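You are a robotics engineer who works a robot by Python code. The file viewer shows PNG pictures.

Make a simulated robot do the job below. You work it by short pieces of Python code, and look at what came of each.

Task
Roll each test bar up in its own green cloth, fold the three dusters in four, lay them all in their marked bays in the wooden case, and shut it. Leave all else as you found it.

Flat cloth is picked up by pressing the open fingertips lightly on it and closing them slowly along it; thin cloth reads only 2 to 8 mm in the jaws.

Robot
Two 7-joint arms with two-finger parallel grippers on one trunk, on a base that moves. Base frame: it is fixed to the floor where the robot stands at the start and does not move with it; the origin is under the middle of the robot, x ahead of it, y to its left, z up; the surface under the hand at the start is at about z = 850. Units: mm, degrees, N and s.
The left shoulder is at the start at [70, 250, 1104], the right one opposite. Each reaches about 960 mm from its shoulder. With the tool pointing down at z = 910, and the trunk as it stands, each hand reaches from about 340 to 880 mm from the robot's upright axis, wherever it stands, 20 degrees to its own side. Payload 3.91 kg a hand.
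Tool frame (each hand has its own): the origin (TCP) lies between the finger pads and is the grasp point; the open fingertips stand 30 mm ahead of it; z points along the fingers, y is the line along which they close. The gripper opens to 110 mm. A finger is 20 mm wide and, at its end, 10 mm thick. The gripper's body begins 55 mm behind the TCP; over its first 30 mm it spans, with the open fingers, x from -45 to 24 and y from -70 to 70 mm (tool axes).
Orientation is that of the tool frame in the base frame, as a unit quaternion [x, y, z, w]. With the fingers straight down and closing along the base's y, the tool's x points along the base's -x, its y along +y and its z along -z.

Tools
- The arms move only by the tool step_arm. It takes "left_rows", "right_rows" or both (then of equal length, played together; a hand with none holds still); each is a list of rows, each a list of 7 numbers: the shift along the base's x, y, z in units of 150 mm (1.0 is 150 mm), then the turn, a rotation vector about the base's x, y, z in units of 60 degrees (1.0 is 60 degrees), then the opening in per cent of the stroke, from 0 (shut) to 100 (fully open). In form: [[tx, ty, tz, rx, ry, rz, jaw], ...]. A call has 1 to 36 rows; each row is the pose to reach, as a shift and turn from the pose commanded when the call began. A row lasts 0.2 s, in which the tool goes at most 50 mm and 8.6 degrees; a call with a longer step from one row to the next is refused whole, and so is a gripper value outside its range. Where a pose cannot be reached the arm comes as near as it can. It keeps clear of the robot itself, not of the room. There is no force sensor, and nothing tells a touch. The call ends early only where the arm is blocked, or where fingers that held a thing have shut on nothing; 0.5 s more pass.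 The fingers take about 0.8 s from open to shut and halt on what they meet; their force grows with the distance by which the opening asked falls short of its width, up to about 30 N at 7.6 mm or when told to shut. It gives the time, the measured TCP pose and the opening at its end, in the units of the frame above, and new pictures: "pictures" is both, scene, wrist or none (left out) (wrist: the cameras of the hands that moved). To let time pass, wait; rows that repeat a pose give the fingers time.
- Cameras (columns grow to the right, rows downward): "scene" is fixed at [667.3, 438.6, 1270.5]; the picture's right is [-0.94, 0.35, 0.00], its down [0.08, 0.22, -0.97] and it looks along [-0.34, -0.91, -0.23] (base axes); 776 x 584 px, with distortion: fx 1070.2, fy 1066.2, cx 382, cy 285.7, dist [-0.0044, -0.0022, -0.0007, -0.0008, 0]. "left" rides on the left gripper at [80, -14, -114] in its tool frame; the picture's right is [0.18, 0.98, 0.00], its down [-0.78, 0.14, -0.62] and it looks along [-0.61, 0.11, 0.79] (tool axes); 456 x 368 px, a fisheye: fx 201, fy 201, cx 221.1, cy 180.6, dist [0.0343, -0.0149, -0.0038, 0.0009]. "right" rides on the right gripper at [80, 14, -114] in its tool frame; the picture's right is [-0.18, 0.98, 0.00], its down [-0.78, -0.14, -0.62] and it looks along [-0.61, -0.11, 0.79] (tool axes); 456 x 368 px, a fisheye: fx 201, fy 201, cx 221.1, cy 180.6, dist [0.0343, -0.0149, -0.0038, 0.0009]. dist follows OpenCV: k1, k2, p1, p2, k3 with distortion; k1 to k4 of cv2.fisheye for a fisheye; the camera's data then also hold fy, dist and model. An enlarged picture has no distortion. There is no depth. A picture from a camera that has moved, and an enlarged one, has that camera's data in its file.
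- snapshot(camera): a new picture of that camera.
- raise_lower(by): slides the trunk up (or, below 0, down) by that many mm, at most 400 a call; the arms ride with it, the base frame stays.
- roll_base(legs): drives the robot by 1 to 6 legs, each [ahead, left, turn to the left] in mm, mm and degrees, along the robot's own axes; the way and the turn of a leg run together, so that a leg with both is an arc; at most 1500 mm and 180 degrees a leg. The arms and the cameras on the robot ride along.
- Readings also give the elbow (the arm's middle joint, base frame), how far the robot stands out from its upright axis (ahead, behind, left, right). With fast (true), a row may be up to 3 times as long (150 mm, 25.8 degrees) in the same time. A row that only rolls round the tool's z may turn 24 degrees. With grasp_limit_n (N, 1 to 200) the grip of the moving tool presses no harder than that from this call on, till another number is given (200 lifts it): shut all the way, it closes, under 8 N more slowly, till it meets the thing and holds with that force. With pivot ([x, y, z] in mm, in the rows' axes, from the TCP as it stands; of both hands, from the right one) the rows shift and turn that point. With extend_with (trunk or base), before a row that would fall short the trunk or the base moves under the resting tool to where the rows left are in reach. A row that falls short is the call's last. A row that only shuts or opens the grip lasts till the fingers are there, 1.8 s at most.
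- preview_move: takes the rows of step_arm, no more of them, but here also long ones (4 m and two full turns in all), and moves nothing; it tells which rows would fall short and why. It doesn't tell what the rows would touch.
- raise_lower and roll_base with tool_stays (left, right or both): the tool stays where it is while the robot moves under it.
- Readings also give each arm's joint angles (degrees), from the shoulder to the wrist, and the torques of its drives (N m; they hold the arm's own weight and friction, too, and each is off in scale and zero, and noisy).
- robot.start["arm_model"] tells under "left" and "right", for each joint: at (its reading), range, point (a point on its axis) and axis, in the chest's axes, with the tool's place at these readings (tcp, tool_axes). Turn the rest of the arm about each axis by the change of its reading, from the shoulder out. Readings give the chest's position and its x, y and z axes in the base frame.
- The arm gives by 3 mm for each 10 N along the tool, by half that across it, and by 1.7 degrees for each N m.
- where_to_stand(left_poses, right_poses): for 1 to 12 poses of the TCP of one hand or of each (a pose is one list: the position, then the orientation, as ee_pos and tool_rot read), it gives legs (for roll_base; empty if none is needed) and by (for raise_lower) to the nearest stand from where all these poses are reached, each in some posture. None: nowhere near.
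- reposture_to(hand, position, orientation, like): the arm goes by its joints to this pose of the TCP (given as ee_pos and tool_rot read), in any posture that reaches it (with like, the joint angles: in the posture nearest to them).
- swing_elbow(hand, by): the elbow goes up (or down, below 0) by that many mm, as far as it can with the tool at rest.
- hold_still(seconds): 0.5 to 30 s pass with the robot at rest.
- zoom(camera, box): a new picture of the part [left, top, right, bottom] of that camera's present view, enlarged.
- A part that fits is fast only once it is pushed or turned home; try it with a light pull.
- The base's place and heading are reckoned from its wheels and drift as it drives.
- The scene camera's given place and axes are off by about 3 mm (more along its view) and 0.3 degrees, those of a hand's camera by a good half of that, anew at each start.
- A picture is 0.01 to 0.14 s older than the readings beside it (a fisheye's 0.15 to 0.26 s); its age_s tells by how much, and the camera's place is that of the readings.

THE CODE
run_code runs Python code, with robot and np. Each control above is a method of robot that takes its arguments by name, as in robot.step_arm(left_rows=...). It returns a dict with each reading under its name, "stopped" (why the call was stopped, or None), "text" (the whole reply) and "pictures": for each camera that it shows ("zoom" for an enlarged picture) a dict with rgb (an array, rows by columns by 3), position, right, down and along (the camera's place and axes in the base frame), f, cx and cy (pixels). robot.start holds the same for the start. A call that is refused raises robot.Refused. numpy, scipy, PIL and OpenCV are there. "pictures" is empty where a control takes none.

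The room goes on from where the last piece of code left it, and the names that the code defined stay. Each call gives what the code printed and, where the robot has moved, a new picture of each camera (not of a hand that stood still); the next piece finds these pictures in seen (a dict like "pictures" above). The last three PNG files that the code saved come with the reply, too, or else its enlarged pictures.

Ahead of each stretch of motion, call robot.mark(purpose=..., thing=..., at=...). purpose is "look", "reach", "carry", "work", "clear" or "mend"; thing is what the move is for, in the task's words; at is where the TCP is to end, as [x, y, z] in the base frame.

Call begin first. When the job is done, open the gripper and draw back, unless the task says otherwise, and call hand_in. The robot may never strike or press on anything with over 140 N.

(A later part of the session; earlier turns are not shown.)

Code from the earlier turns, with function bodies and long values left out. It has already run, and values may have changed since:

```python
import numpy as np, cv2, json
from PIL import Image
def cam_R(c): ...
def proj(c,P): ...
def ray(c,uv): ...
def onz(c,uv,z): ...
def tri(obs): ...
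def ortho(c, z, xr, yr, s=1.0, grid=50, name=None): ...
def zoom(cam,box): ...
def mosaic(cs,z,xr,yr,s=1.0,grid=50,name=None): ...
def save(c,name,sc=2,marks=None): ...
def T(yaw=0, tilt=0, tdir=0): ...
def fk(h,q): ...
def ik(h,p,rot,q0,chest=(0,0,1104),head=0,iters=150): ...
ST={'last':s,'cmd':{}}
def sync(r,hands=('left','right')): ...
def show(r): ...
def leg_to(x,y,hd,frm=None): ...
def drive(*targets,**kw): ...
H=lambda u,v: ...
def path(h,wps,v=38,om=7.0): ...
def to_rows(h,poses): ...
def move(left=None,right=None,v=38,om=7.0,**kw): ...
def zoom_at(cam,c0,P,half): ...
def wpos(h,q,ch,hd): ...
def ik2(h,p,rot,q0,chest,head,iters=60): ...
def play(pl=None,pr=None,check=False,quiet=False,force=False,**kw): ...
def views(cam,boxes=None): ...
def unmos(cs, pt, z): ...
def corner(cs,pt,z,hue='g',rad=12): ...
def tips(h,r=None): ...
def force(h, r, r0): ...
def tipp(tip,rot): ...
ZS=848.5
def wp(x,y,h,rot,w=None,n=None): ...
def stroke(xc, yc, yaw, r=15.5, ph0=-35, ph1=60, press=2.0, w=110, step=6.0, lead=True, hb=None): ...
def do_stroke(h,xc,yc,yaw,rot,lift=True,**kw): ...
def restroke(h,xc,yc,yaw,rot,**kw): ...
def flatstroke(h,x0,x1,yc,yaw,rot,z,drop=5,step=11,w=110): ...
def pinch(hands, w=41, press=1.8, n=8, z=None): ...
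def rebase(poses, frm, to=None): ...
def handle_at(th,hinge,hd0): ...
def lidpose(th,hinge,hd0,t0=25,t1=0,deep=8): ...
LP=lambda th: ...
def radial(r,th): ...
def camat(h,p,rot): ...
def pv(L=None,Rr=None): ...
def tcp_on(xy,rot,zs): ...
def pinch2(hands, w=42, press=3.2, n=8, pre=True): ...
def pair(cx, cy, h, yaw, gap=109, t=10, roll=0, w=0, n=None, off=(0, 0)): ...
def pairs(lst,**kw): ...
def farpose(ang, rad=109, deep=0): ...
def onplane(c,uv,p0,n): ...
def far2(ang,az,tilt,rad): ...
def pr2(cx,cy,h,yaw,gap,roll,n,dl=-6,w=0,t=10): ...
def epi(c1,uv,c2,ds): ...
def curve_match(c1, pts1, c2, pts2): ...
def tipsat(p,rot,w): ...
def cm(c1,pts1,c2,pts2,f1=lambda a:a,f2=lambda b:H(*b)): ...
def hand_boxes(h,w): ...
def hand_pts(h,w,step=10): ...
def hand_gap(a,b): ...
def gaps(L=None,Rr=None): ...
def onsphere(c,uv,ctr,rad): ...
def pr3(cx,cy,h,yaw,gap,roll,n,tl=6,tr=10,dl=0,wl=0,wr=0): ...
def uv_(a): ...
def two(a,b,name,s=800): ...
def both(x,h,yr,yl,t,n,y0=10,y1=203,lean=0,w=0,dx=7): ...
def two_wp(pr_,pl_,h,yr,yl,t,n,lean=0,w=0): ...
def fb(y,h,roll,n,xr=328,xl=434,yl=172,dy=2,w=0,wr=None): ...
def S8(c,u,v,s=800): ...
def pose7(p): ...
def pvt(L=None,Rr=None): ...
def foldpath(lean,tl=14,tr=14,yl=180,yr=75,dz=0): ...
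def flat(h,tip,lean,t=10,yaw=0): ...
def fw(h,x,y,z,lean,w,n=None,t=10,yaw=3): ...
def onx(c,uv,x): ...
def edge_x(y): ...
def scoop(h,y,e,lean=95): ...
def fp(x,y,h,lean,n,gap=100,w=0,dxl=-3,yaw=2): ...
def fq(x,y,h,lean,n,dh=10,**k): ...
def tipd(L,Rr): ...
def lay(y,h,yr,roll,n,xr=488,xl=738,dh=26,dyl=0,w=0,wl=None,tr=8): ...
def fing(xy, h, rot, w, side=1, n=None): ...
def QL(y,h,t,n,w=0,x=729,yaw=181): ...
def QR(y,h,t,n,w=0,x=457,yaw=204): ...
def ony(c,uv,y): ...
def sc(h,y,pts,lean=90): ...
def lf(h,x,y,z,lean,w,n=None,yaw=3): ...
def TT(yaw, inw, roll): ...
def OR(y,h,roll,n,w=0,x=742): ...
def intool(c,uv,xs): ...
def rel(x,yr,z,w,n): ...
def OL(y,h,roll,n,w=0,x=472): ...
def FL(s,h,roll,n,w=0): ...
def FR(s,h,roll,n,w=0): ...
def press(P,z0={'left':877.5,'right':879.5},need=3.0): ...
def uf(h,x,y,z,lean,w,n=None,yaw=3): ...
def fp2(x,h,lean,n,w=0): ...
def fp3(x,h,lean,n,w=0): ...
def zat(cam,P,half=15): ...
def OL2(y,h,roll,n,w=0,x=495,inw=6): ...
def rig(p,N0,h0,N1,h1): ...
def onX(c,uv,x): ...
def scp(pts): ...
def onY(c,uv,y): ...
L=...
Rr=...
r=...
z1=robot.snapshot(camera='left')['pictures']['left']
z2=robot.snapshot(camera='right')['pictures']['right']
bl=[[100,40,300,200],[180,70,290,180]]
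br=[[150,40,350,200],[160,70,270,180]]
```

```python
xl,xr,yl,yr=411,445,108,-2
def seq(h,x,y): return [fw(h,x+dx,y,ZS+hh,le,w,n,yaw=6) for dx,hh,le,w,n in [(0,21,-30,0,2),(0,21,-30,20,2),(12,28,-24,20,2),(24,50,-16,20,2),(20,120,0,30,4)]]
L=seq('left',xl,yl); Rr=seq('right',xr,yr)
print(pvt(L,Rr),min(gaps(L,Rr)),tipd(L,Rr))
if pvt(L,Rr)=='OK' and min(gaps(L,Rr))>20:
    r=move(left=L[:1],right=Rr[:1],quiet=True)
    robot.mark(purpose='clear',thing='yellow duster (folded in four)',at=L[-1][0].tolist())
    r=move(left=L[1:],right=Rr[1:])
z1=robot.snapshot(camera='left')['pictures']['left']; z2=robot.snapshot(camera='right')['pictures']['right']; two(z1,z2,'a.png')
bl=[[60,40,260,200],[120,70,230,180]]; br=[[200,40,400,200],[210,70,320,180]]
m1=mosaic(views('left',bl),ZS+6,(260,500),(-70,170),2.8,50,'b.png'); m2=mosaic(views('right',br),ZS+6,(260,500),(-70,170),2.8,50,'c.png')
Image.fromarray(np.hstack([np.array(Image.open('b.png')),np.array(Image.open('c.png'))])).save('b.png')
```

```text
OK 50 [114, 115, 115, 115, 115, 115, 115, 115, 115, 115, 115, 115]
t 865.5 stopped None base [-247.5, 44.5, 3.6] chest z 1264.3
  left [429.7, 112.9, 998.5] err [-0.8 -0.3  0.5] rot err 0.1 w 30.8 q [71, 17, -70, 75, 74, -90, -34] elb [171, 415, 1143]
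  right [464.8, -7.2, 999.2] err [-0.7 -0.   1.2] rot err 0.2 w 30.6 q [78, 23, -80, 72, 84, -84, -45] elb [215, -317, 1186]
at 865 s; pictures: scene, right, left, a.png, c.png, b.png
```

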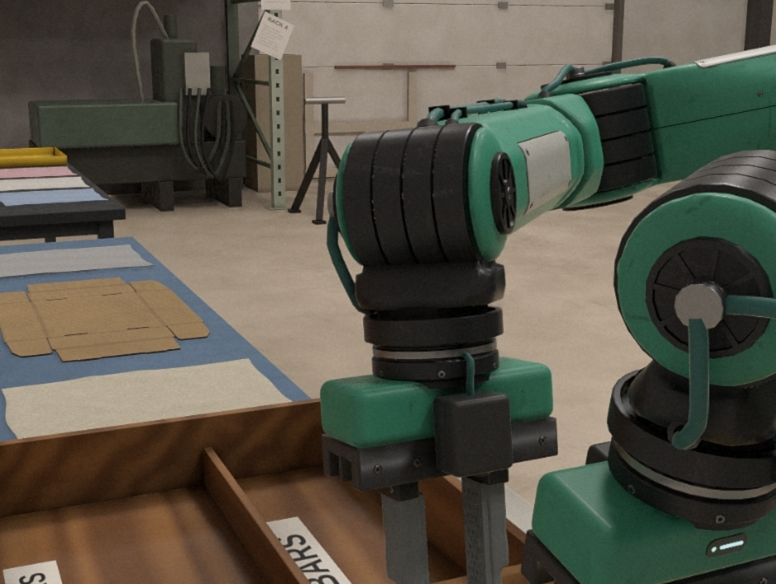

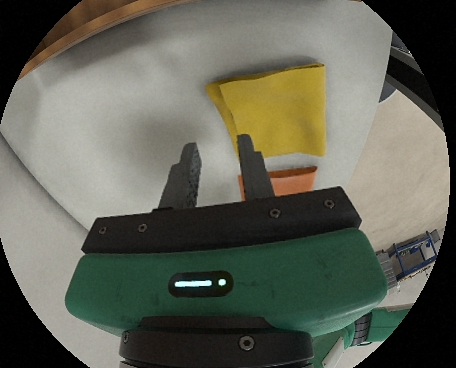

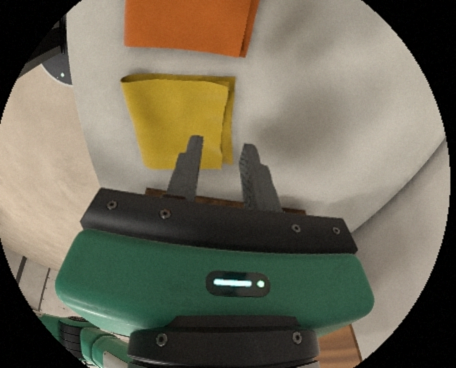

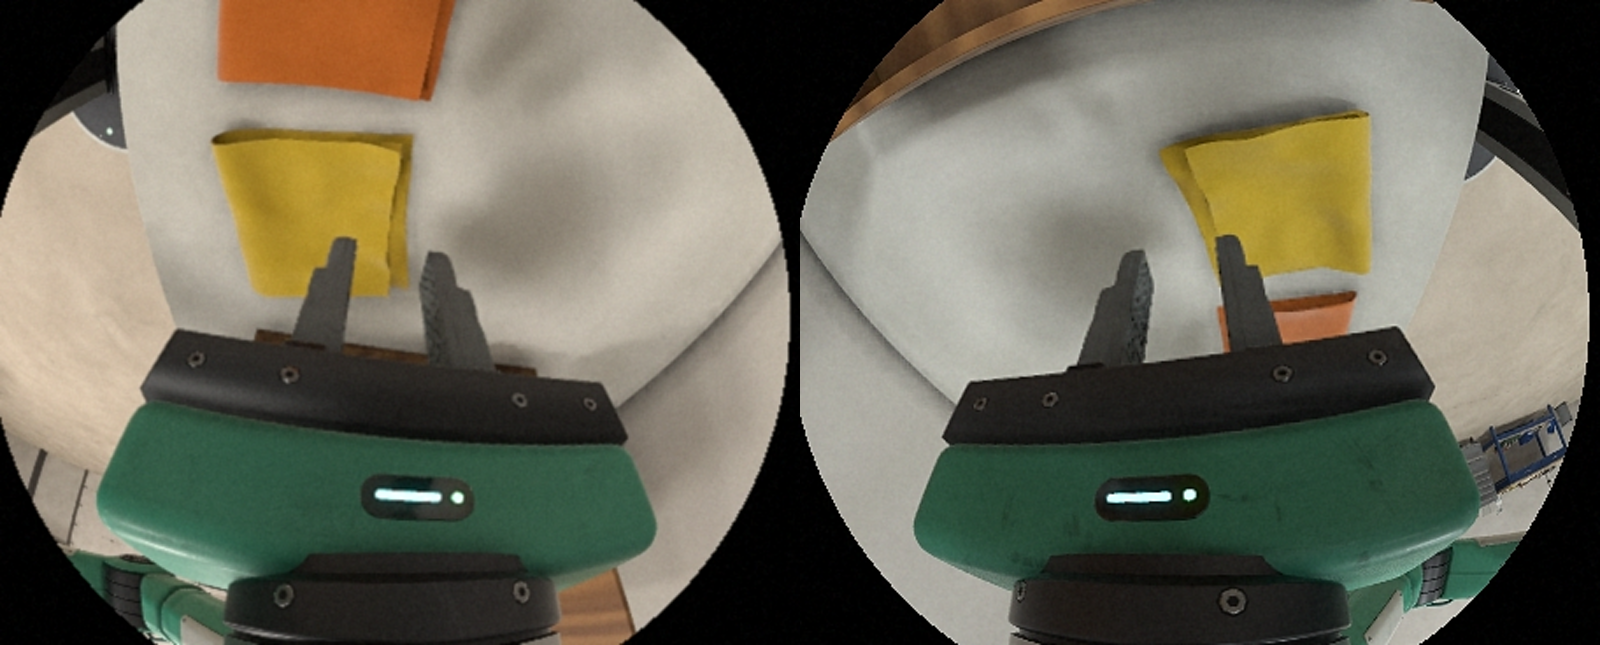

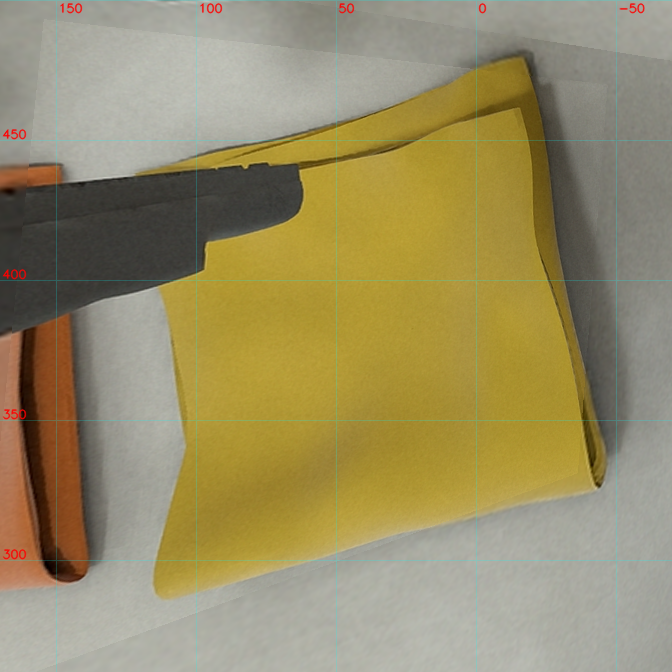

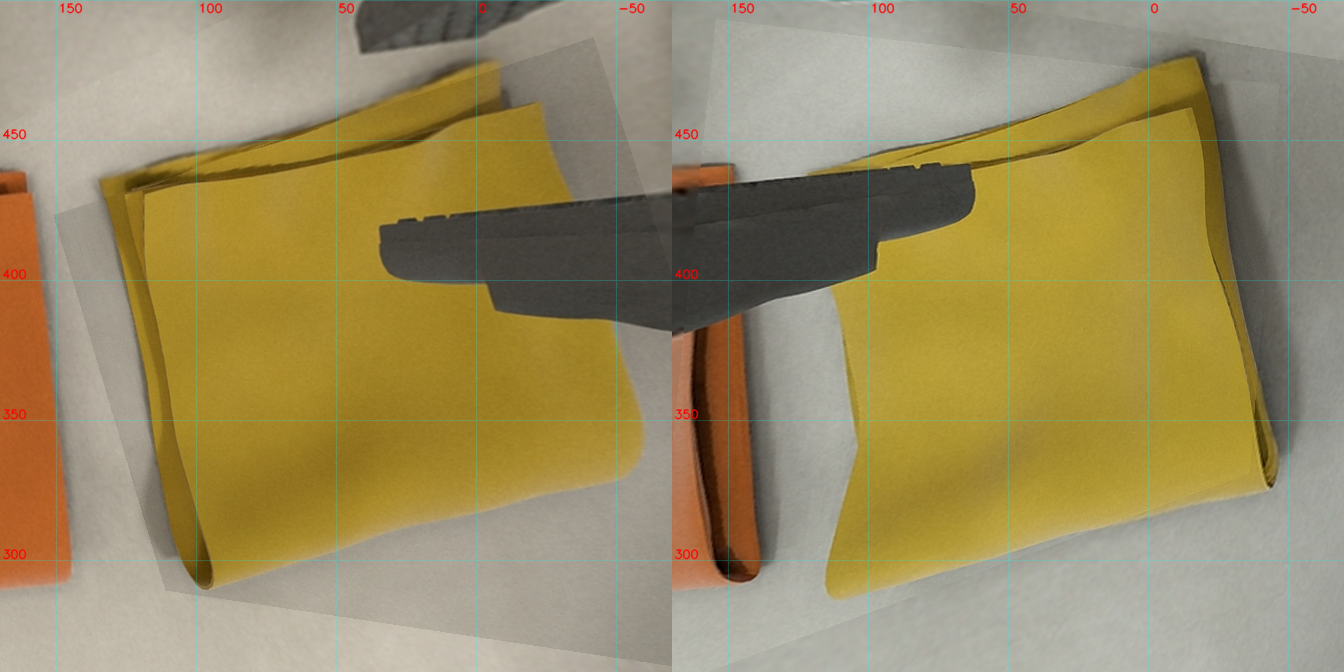

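```python
rL=T(273,6,3); rR=T(102.5,6,12.5)
L=[fing((308,224),55,rL,48,1,9)]; Rr=[fing((335,33),55,rR,48,-1,9)]
print(L[0][1].apply([0,1,0]).round(2),Rr[0][1].apply([0,-1,0]).round(2),pvt(L,Rr),min(gaps(L,Rr)))
robot.mark(purpose='reach',thing='folded yellow and orange dusters',at=fing((335,33),5,rR,0,-1)[0].tolist())
if pvt(L,Rr)=='OK' and min(gaps(L,Rr))>20: r=move(left=L,right=Rr)
z1=robot.snapshot(camera='left')['pictures']['left']; z2=robot.snapshot(camera='right')['pictures']['right']; two(z1,z2,'a.png')
bl=[[170,20,370,200],[170,40,280,180]]; br=[[80,20,280,200],[170,40,280,180]]
m1=mosaic(views('left',bl),ZS+8,(250,480),(110,330),3,50,'b.png'); m2=mosaic(views('right',br),ZS+8,(260,490),(-70,150),3,50,'c.png')
Image.fromarray(np.hstack([np.array(Image.open('b.png')),np.array(Image.open('c.png'))])).save('b.png')
```

```text
[0.99 0.05 0.1 ] [0.97 0.22 0.1 ] OK 54
t 868.2 stopped None base [-247.5, 44.5, 3.6] chest z 1265.2
  left [279.2, 223.2, 931.7] err [-1.8  0.6  0.9] rot err 0.3 w 42.4 q [62, 39, -77, 110, 62, -90, -22] elb [80, 548, 1115]
  right [307.8, 27.6, 932.1] err [-0.8  0.4  1.3] rot err 0.3 w 42.6 q [72, 26, -90, 102, 67, -84, -22] elb [200, -337, 1154]
at 868 s; pictures: scene, right, left, a.png, c.png, b.png
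```

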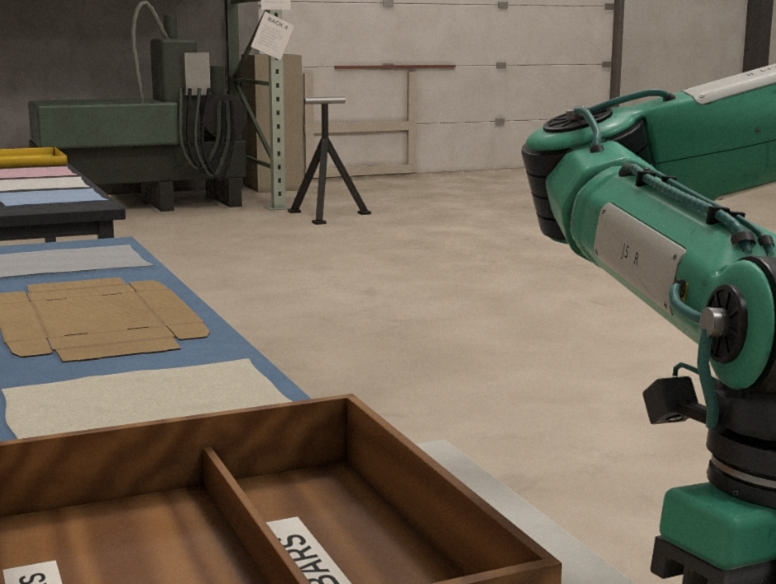

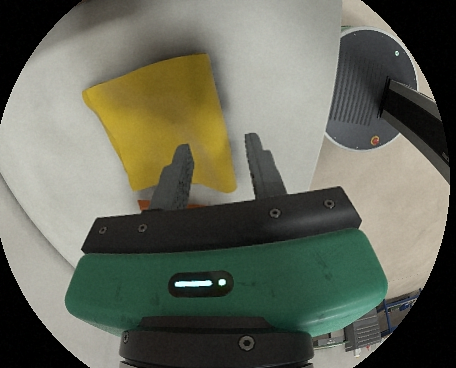

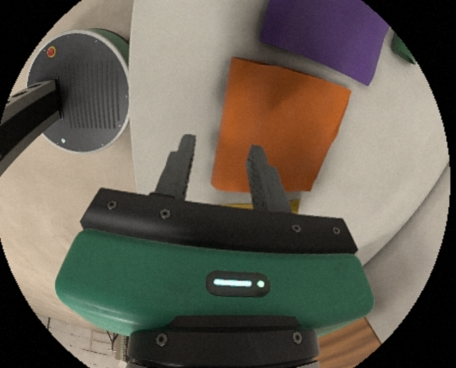

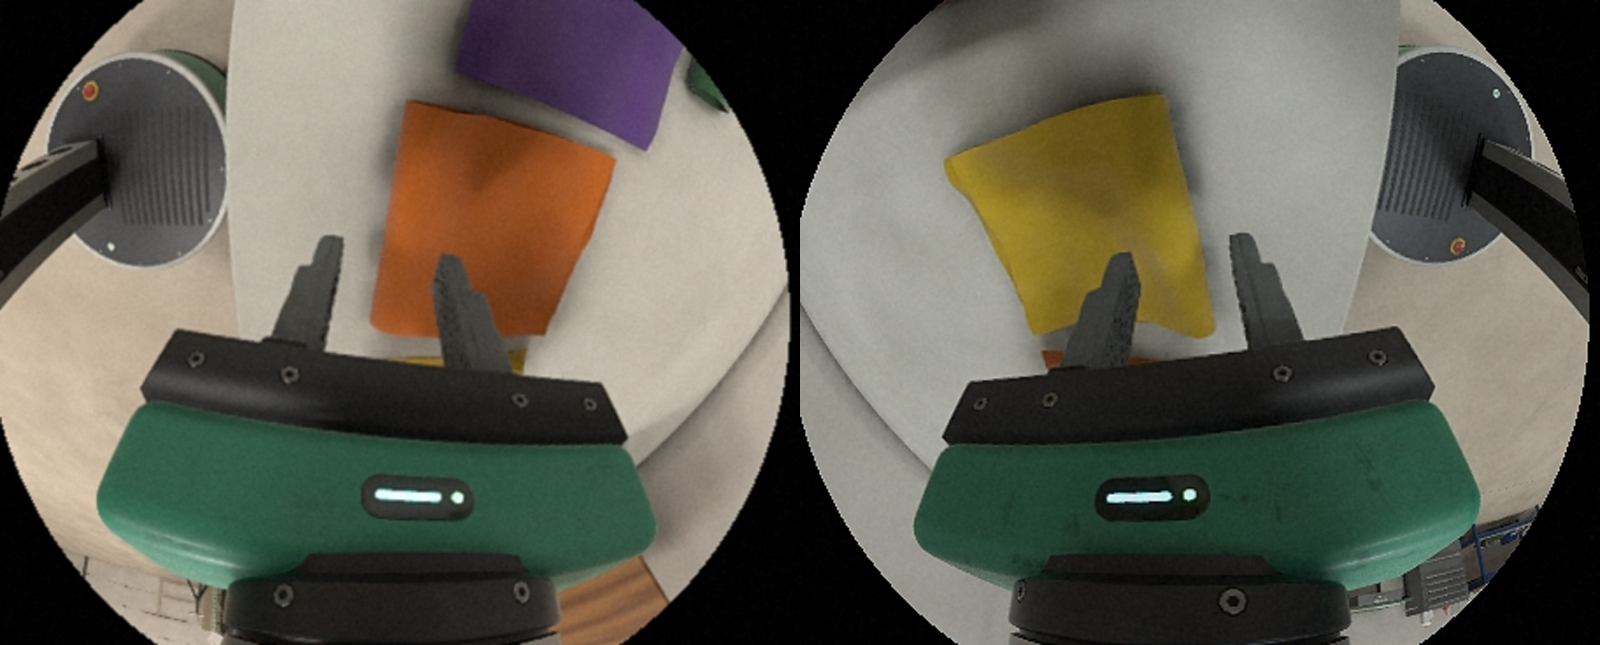

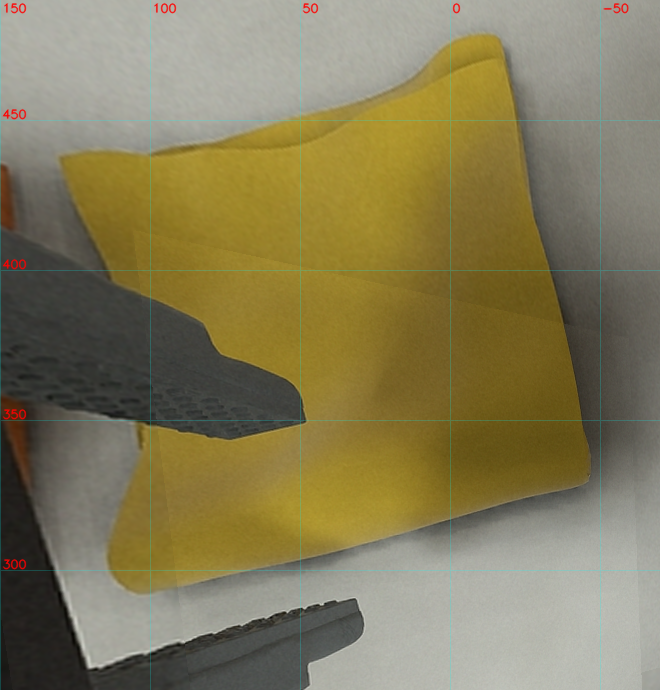

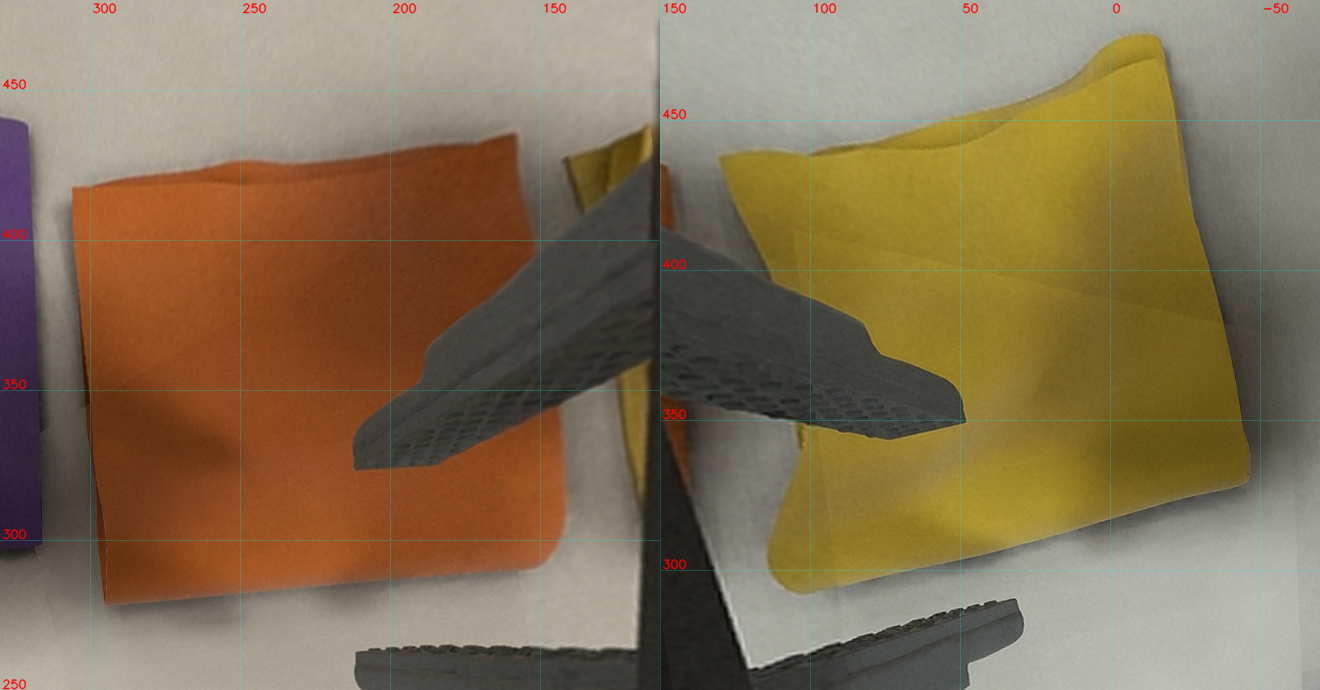

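```python
rL=T(274.5,3,4.5); rR=T(103.5,3,13.5); PL=(310,224); PR=(335,34)
r0=move(left=[fing(PL,12,rL,44,1,4)],right=[fing(PR,12,rR,44,-1,4)],quiet=True)
hl,hr=3.5,4.5
for it in range(5):
    r=move(left=[fing(PL,hl,rL,44,1,1)],right=[fing(PR,hr,rR,44,-1,1)],quiet=True)
    Fl=force('left',r,r0)[2]; Fr=force('right',r,r0)[2]
    el=r['left_ee_pos'][2]-ST['cmd']['left'][0][2]; er=r['right_ee_pos'][2]-ST['cmd']['right'][0][2]
    print(hl,hr,Fl,Fr,round(el,1),round(er,1))
    okl=Fl>5; okr=Fr>5
    if okl and okr: break
    if not okl: hl-=1.5
    if not okr: hr-=1.5
z1=zoom('left',[150,40,310,200]); z2=zoom('right',[130,40,290,200]); two(z1,z2,'a.png'); print(tips('left').round(1)[:4],tips('right').round(1)[:4])
```

```text
3.5 4.5 0.7 1.9 1.0 0.8
2.0 3.0 0.5 1.7 0.5 1.5
0.5 1.5 1.0 2.9 1.3 1.5
-1.0 0.0 2.4 4.6 1.8 2.2
-2.5 -1.5 3.7 8.9 2.6 3.7
[[305.1 233.6 848.6]
 [315.  234.4 849.2]
 [265.8 230.4 846.3]
 [255.8 229.5 845.7]] [[296.2  15.5 848.3]
 [286.5  13.1 847.7]
 [334.3  24.7 850.7]
 [344.   27.  851.4]]
at 872 s; pictures: scene, right, left, a.png
```

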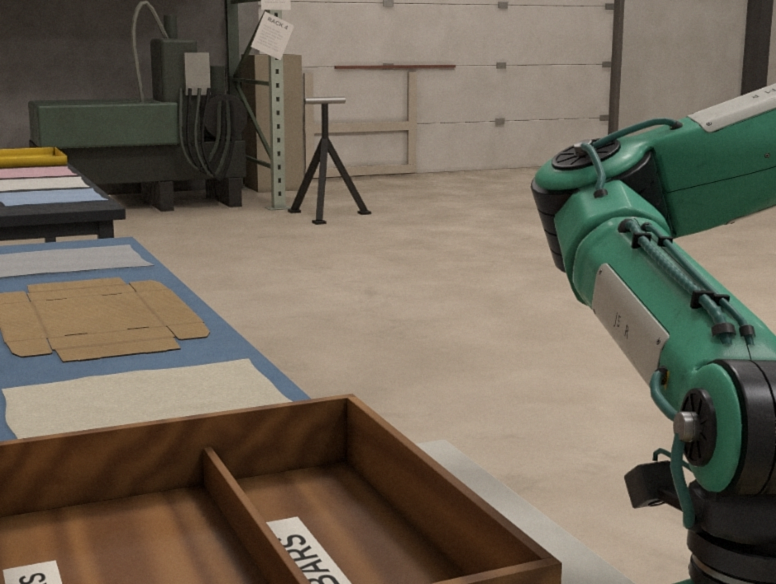

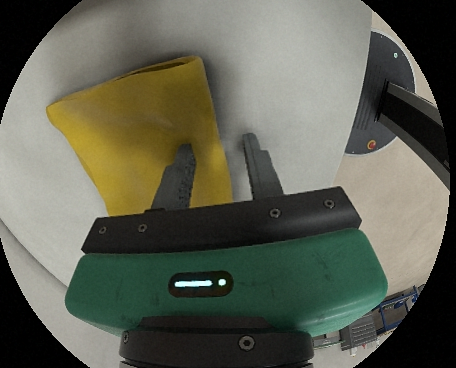

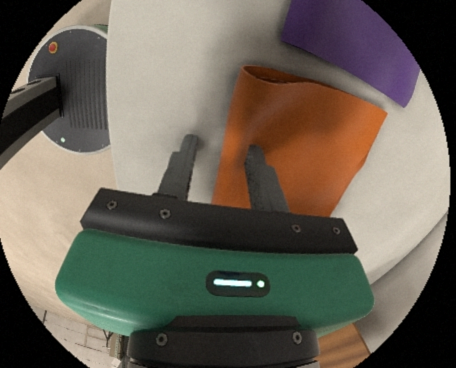

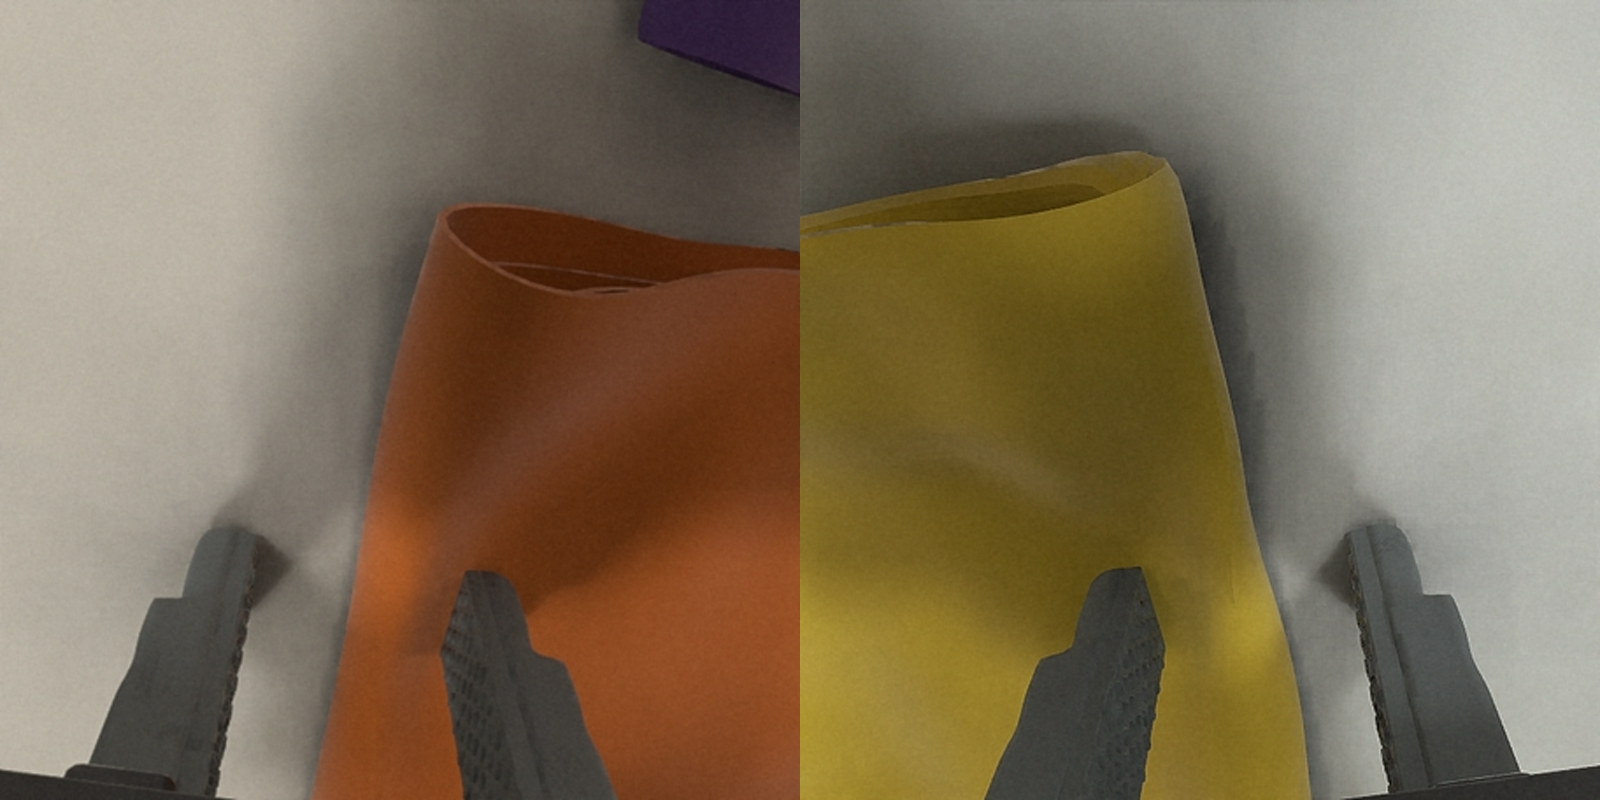

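```python
rL=T(274.5,1.5,4.5); rR=T(103.5,1.5,13.5); hl,hr=-2.5,-0.8
r=move(left=[fing(PL,hl,rL,28,1,3),fing(PL,hl,rL,15,1,3)],right=[fing(PR,hr,rR,28,-1,3),fing(PR,hr,rR,15,-1,3)],quiet=True); print(r['left_width'],r['right_width'])
z1=zoom('left',[150,40,310,200]); z2=zoom('right',[130,40,290,200]); two(z1,z2,'a.png')
```

```text
13.5 13.3
at 874 s; pictures: scene, right, left, a.png
```

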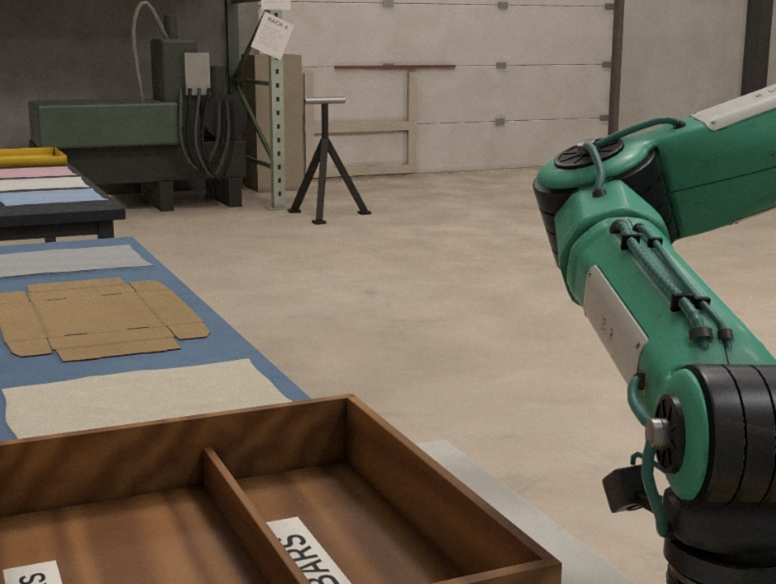

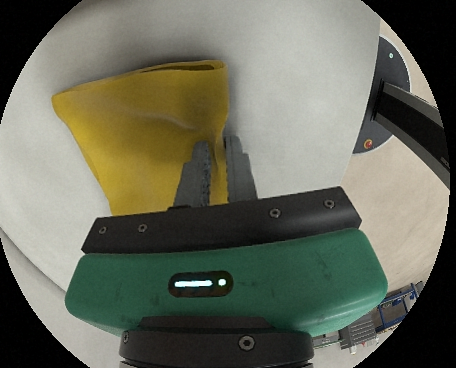

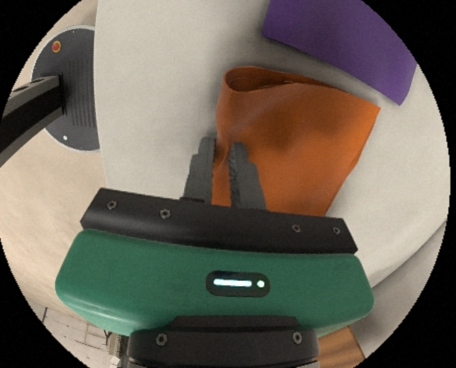

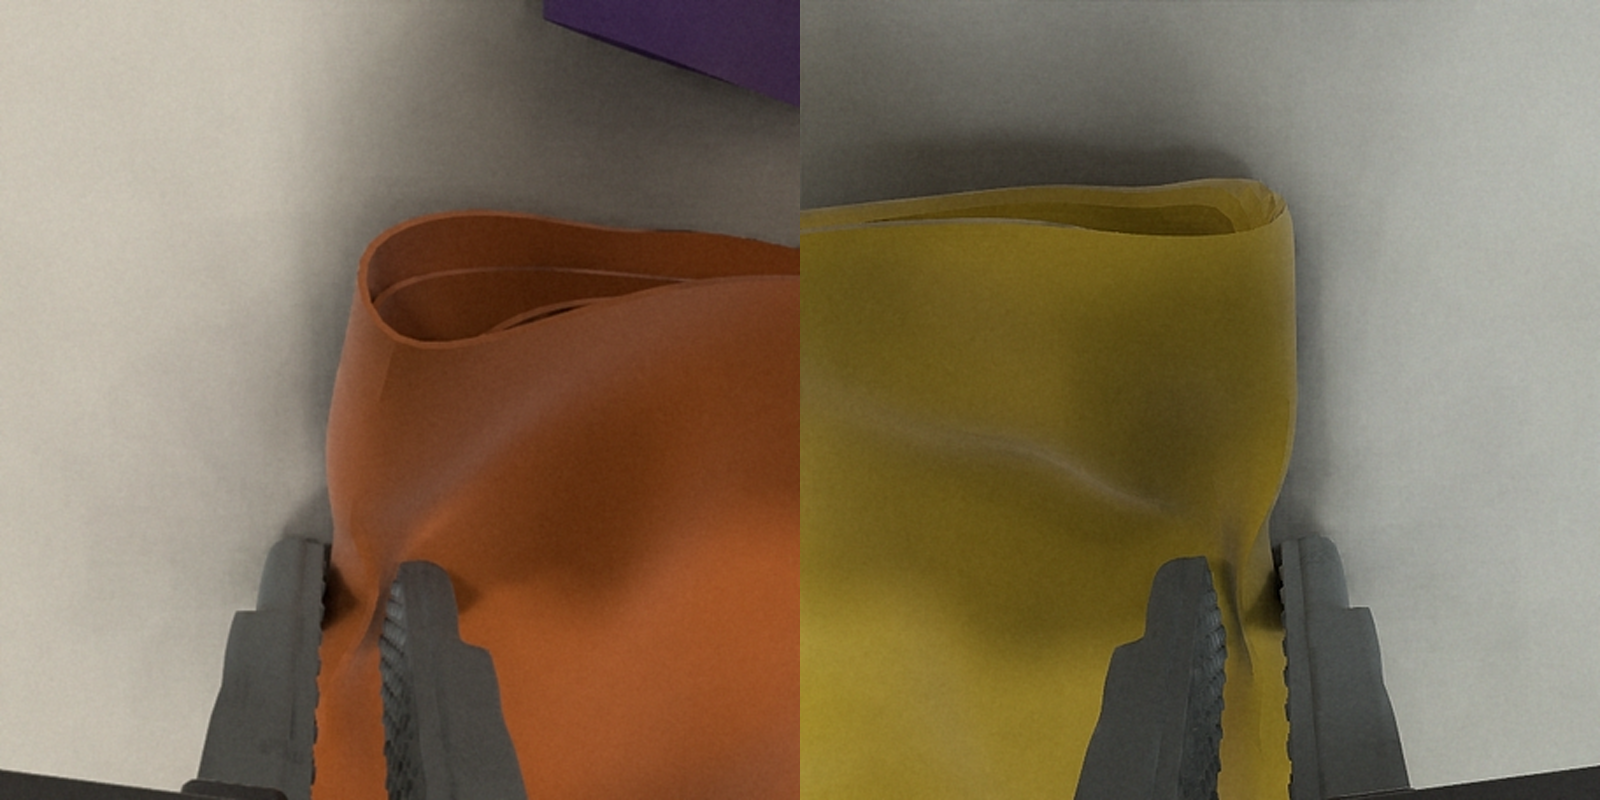

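```python
bl=[[200,40,400,210],[300,80,400,200]]; br=[[40,40,240,210],[40,80,150,210]]
m1=mosaic(views('left',bl),ZS+8,(250,480),(110,330),3,50,'b.png'); m2=mosaic(views('right',br),ZS+8,(260,490),(-70,150),3,50,'c.png')
Image.fromarray(np.hstack([np.array(Image.open('b.png')),np.array(Image.open('c.png'))])).save('b.png')
z1=zoom('left',[195,110,265,190]); z2=zoom('right',[180,110,250,190]); two(z1,z2,'c.png')
```

```text
at 874 s; pictures: b.png, c.png
```

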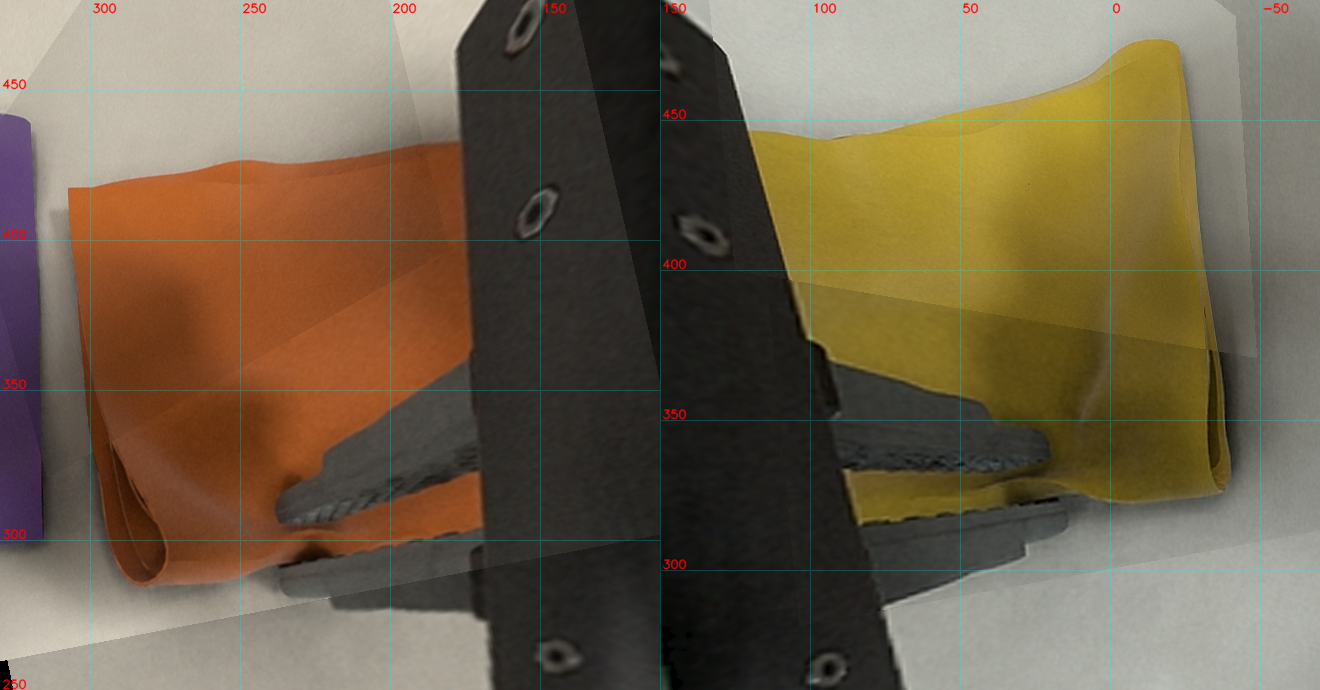

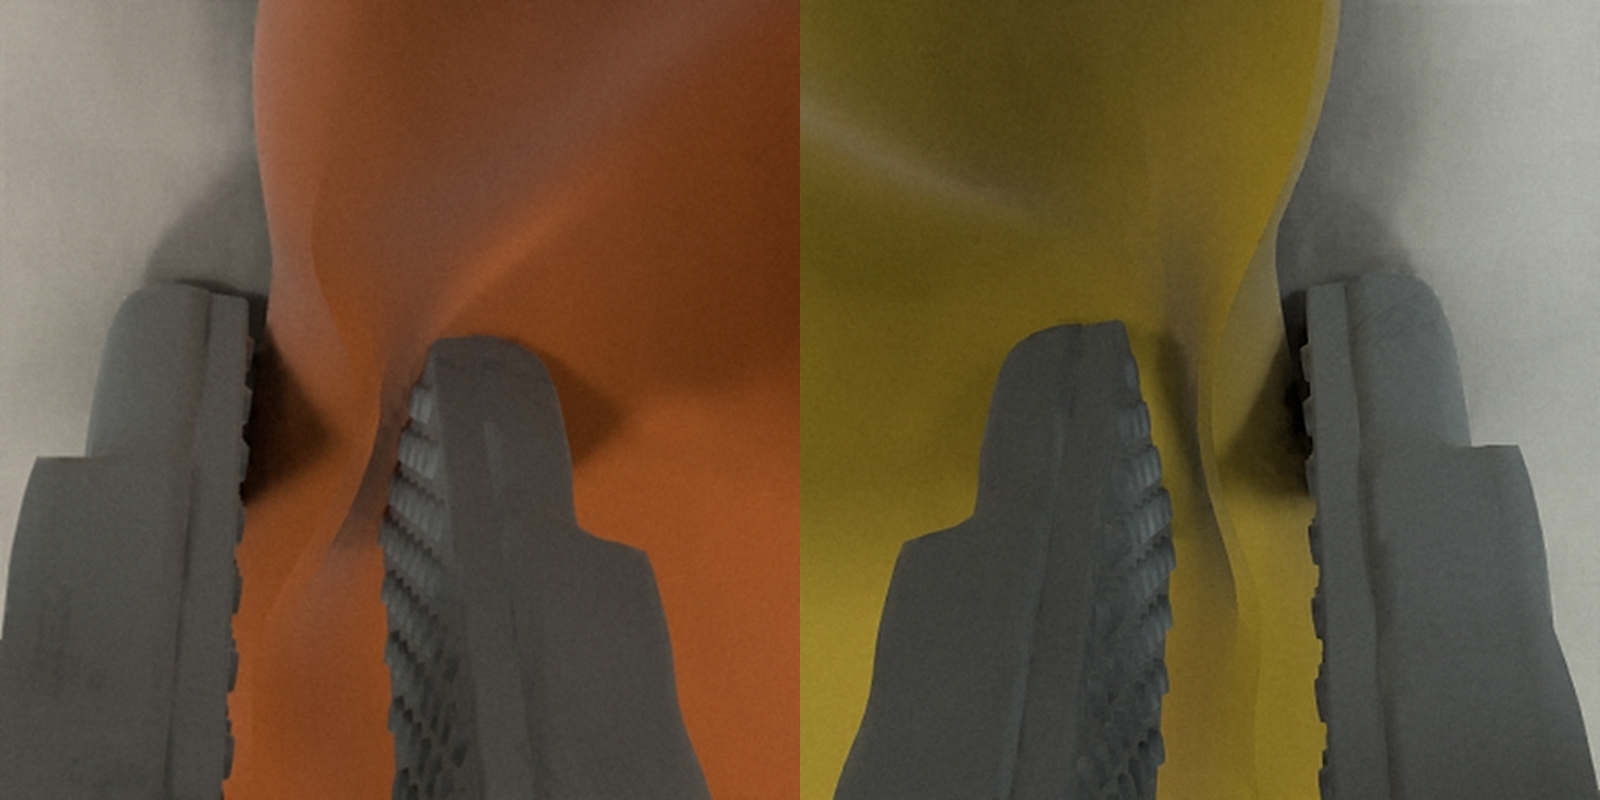

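```python
r=move(left=[fing(PL,hl+1.0,rL,0,1,4)],right=[fing(PR,hr+1.0,rR,0,-1,4)],quiet=True); print(r['left_width'],r['right_width'])
z1=zoom('left',[150,40,310,200]); z2=zoom('right',[130,40,290,200]); two(z1,z2,'a.png')
if min(r['left_width'],r['right_width'])>2.5:
    robot.mark(purpose='carry',thing='folded yellow and orange dusters',at=[600,-340,890])
    def up(P,hd,yaw):
        d=np.array([np.cos(np.radians(hd)),np.sin(np.radians(hd))]); P=np.array(P,float)
        return [wp(*(P+d*s),h,T(yaw,0,0),0,n) for s,h,n in [(4,25,2),(28,70,3),(70,115,3),(100,165,3)]]
    L=up(PL,4.5,274.5); Rr=up(PR,13.5,103.5)
    print(pvt(L,Rr),min(gaps(L,Rr)))
    if pvt(L,Rr)=='OK' and min(gaps(L,Rr))>20: r=move(left=L,right=Rr)
    z1=robot.snapshot(camera='left')['pictures']['left']; z2=robot.snapshot(camera='right')['pictures']['right']; two(z1,z2,'b.png')
```

```text
3.0 3.2
OK 79
t 878.0 stopped None base [-247.5, 44.5, 3.6] chest z 1264.1
  left [408.3, 232.4, 1044.3] err [-1.4  0.6  0.8] rot err 0.1 w 3.0 q [75, 29, -71, 84, 75, -100, -37] elb [146, 493, 1178]
  right [430.9, 58.1, 1044.7] err [-1.3  0.8  1.2] rot err 0.4 w 3.0 q [83, 14, -83, 73, 82, -93, -42] elb [233, -259, 1220]
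at 878 s; pictures: scene, right, left, a.png, b.png
```

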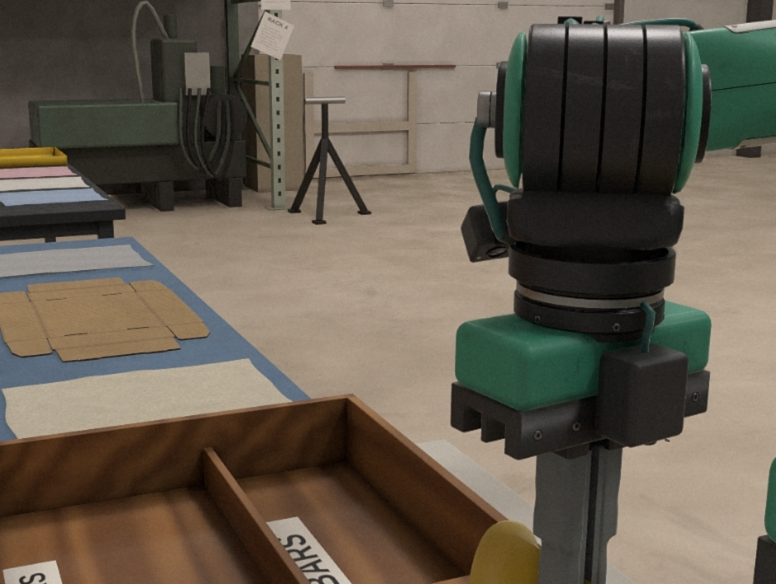

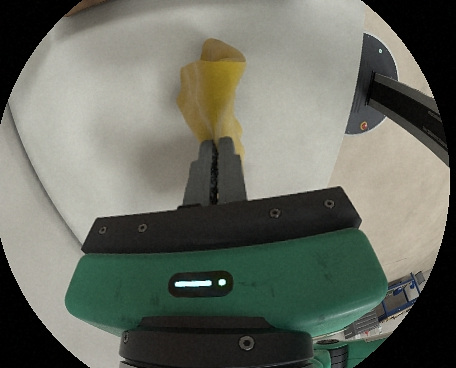

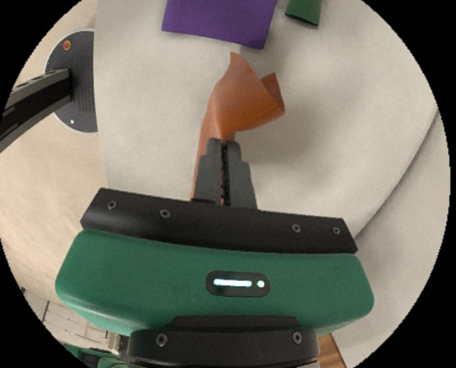

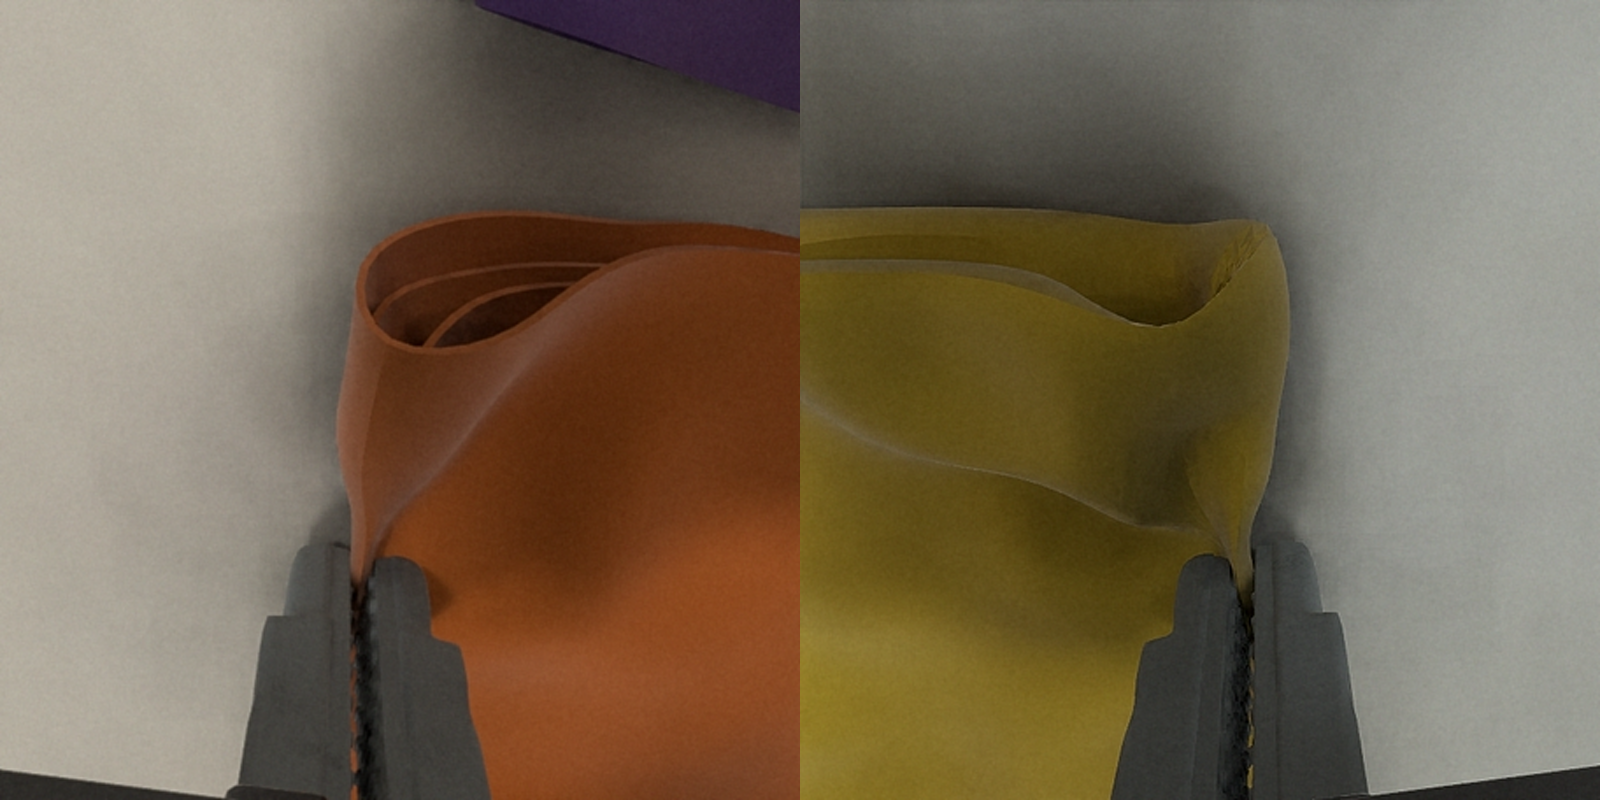

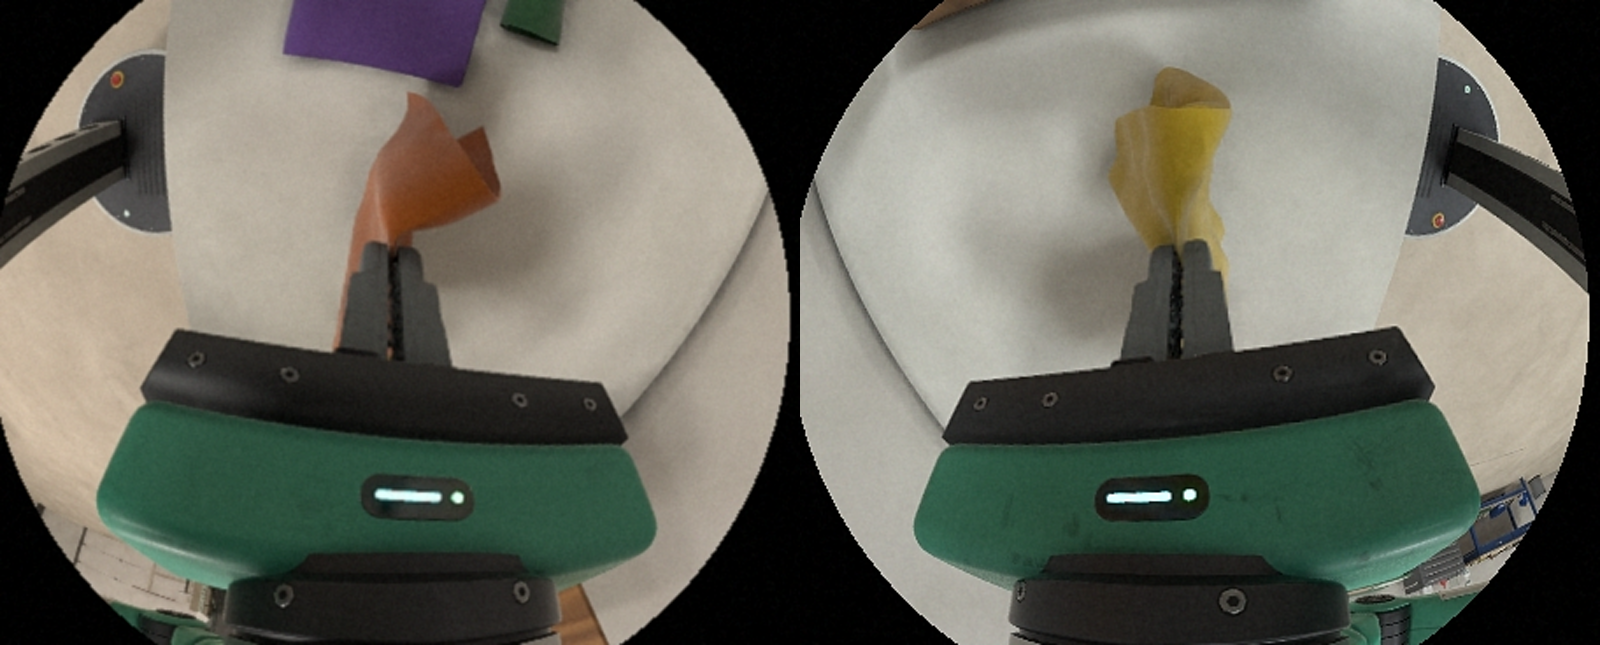

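```python
z1=zoom('left',[175,40,305,160]); z2=zoom('right',[155,30,285,150]); two(z1,z2,'a.png')
a=zat('left',[430,60,950],40); b=zat('right',[410,230,950],40); two(a,b,'b.png')
cs=robot.snapshot(camera='scene')['pictures']['scene']; print(proj(cs,[[410,230,1000],[430,58,1000]]))
```

```text
[[907.41074287 899.70883173]
 [576.17697345 636.13423614]]
at 880 s; pictures: a.png, b.png
```

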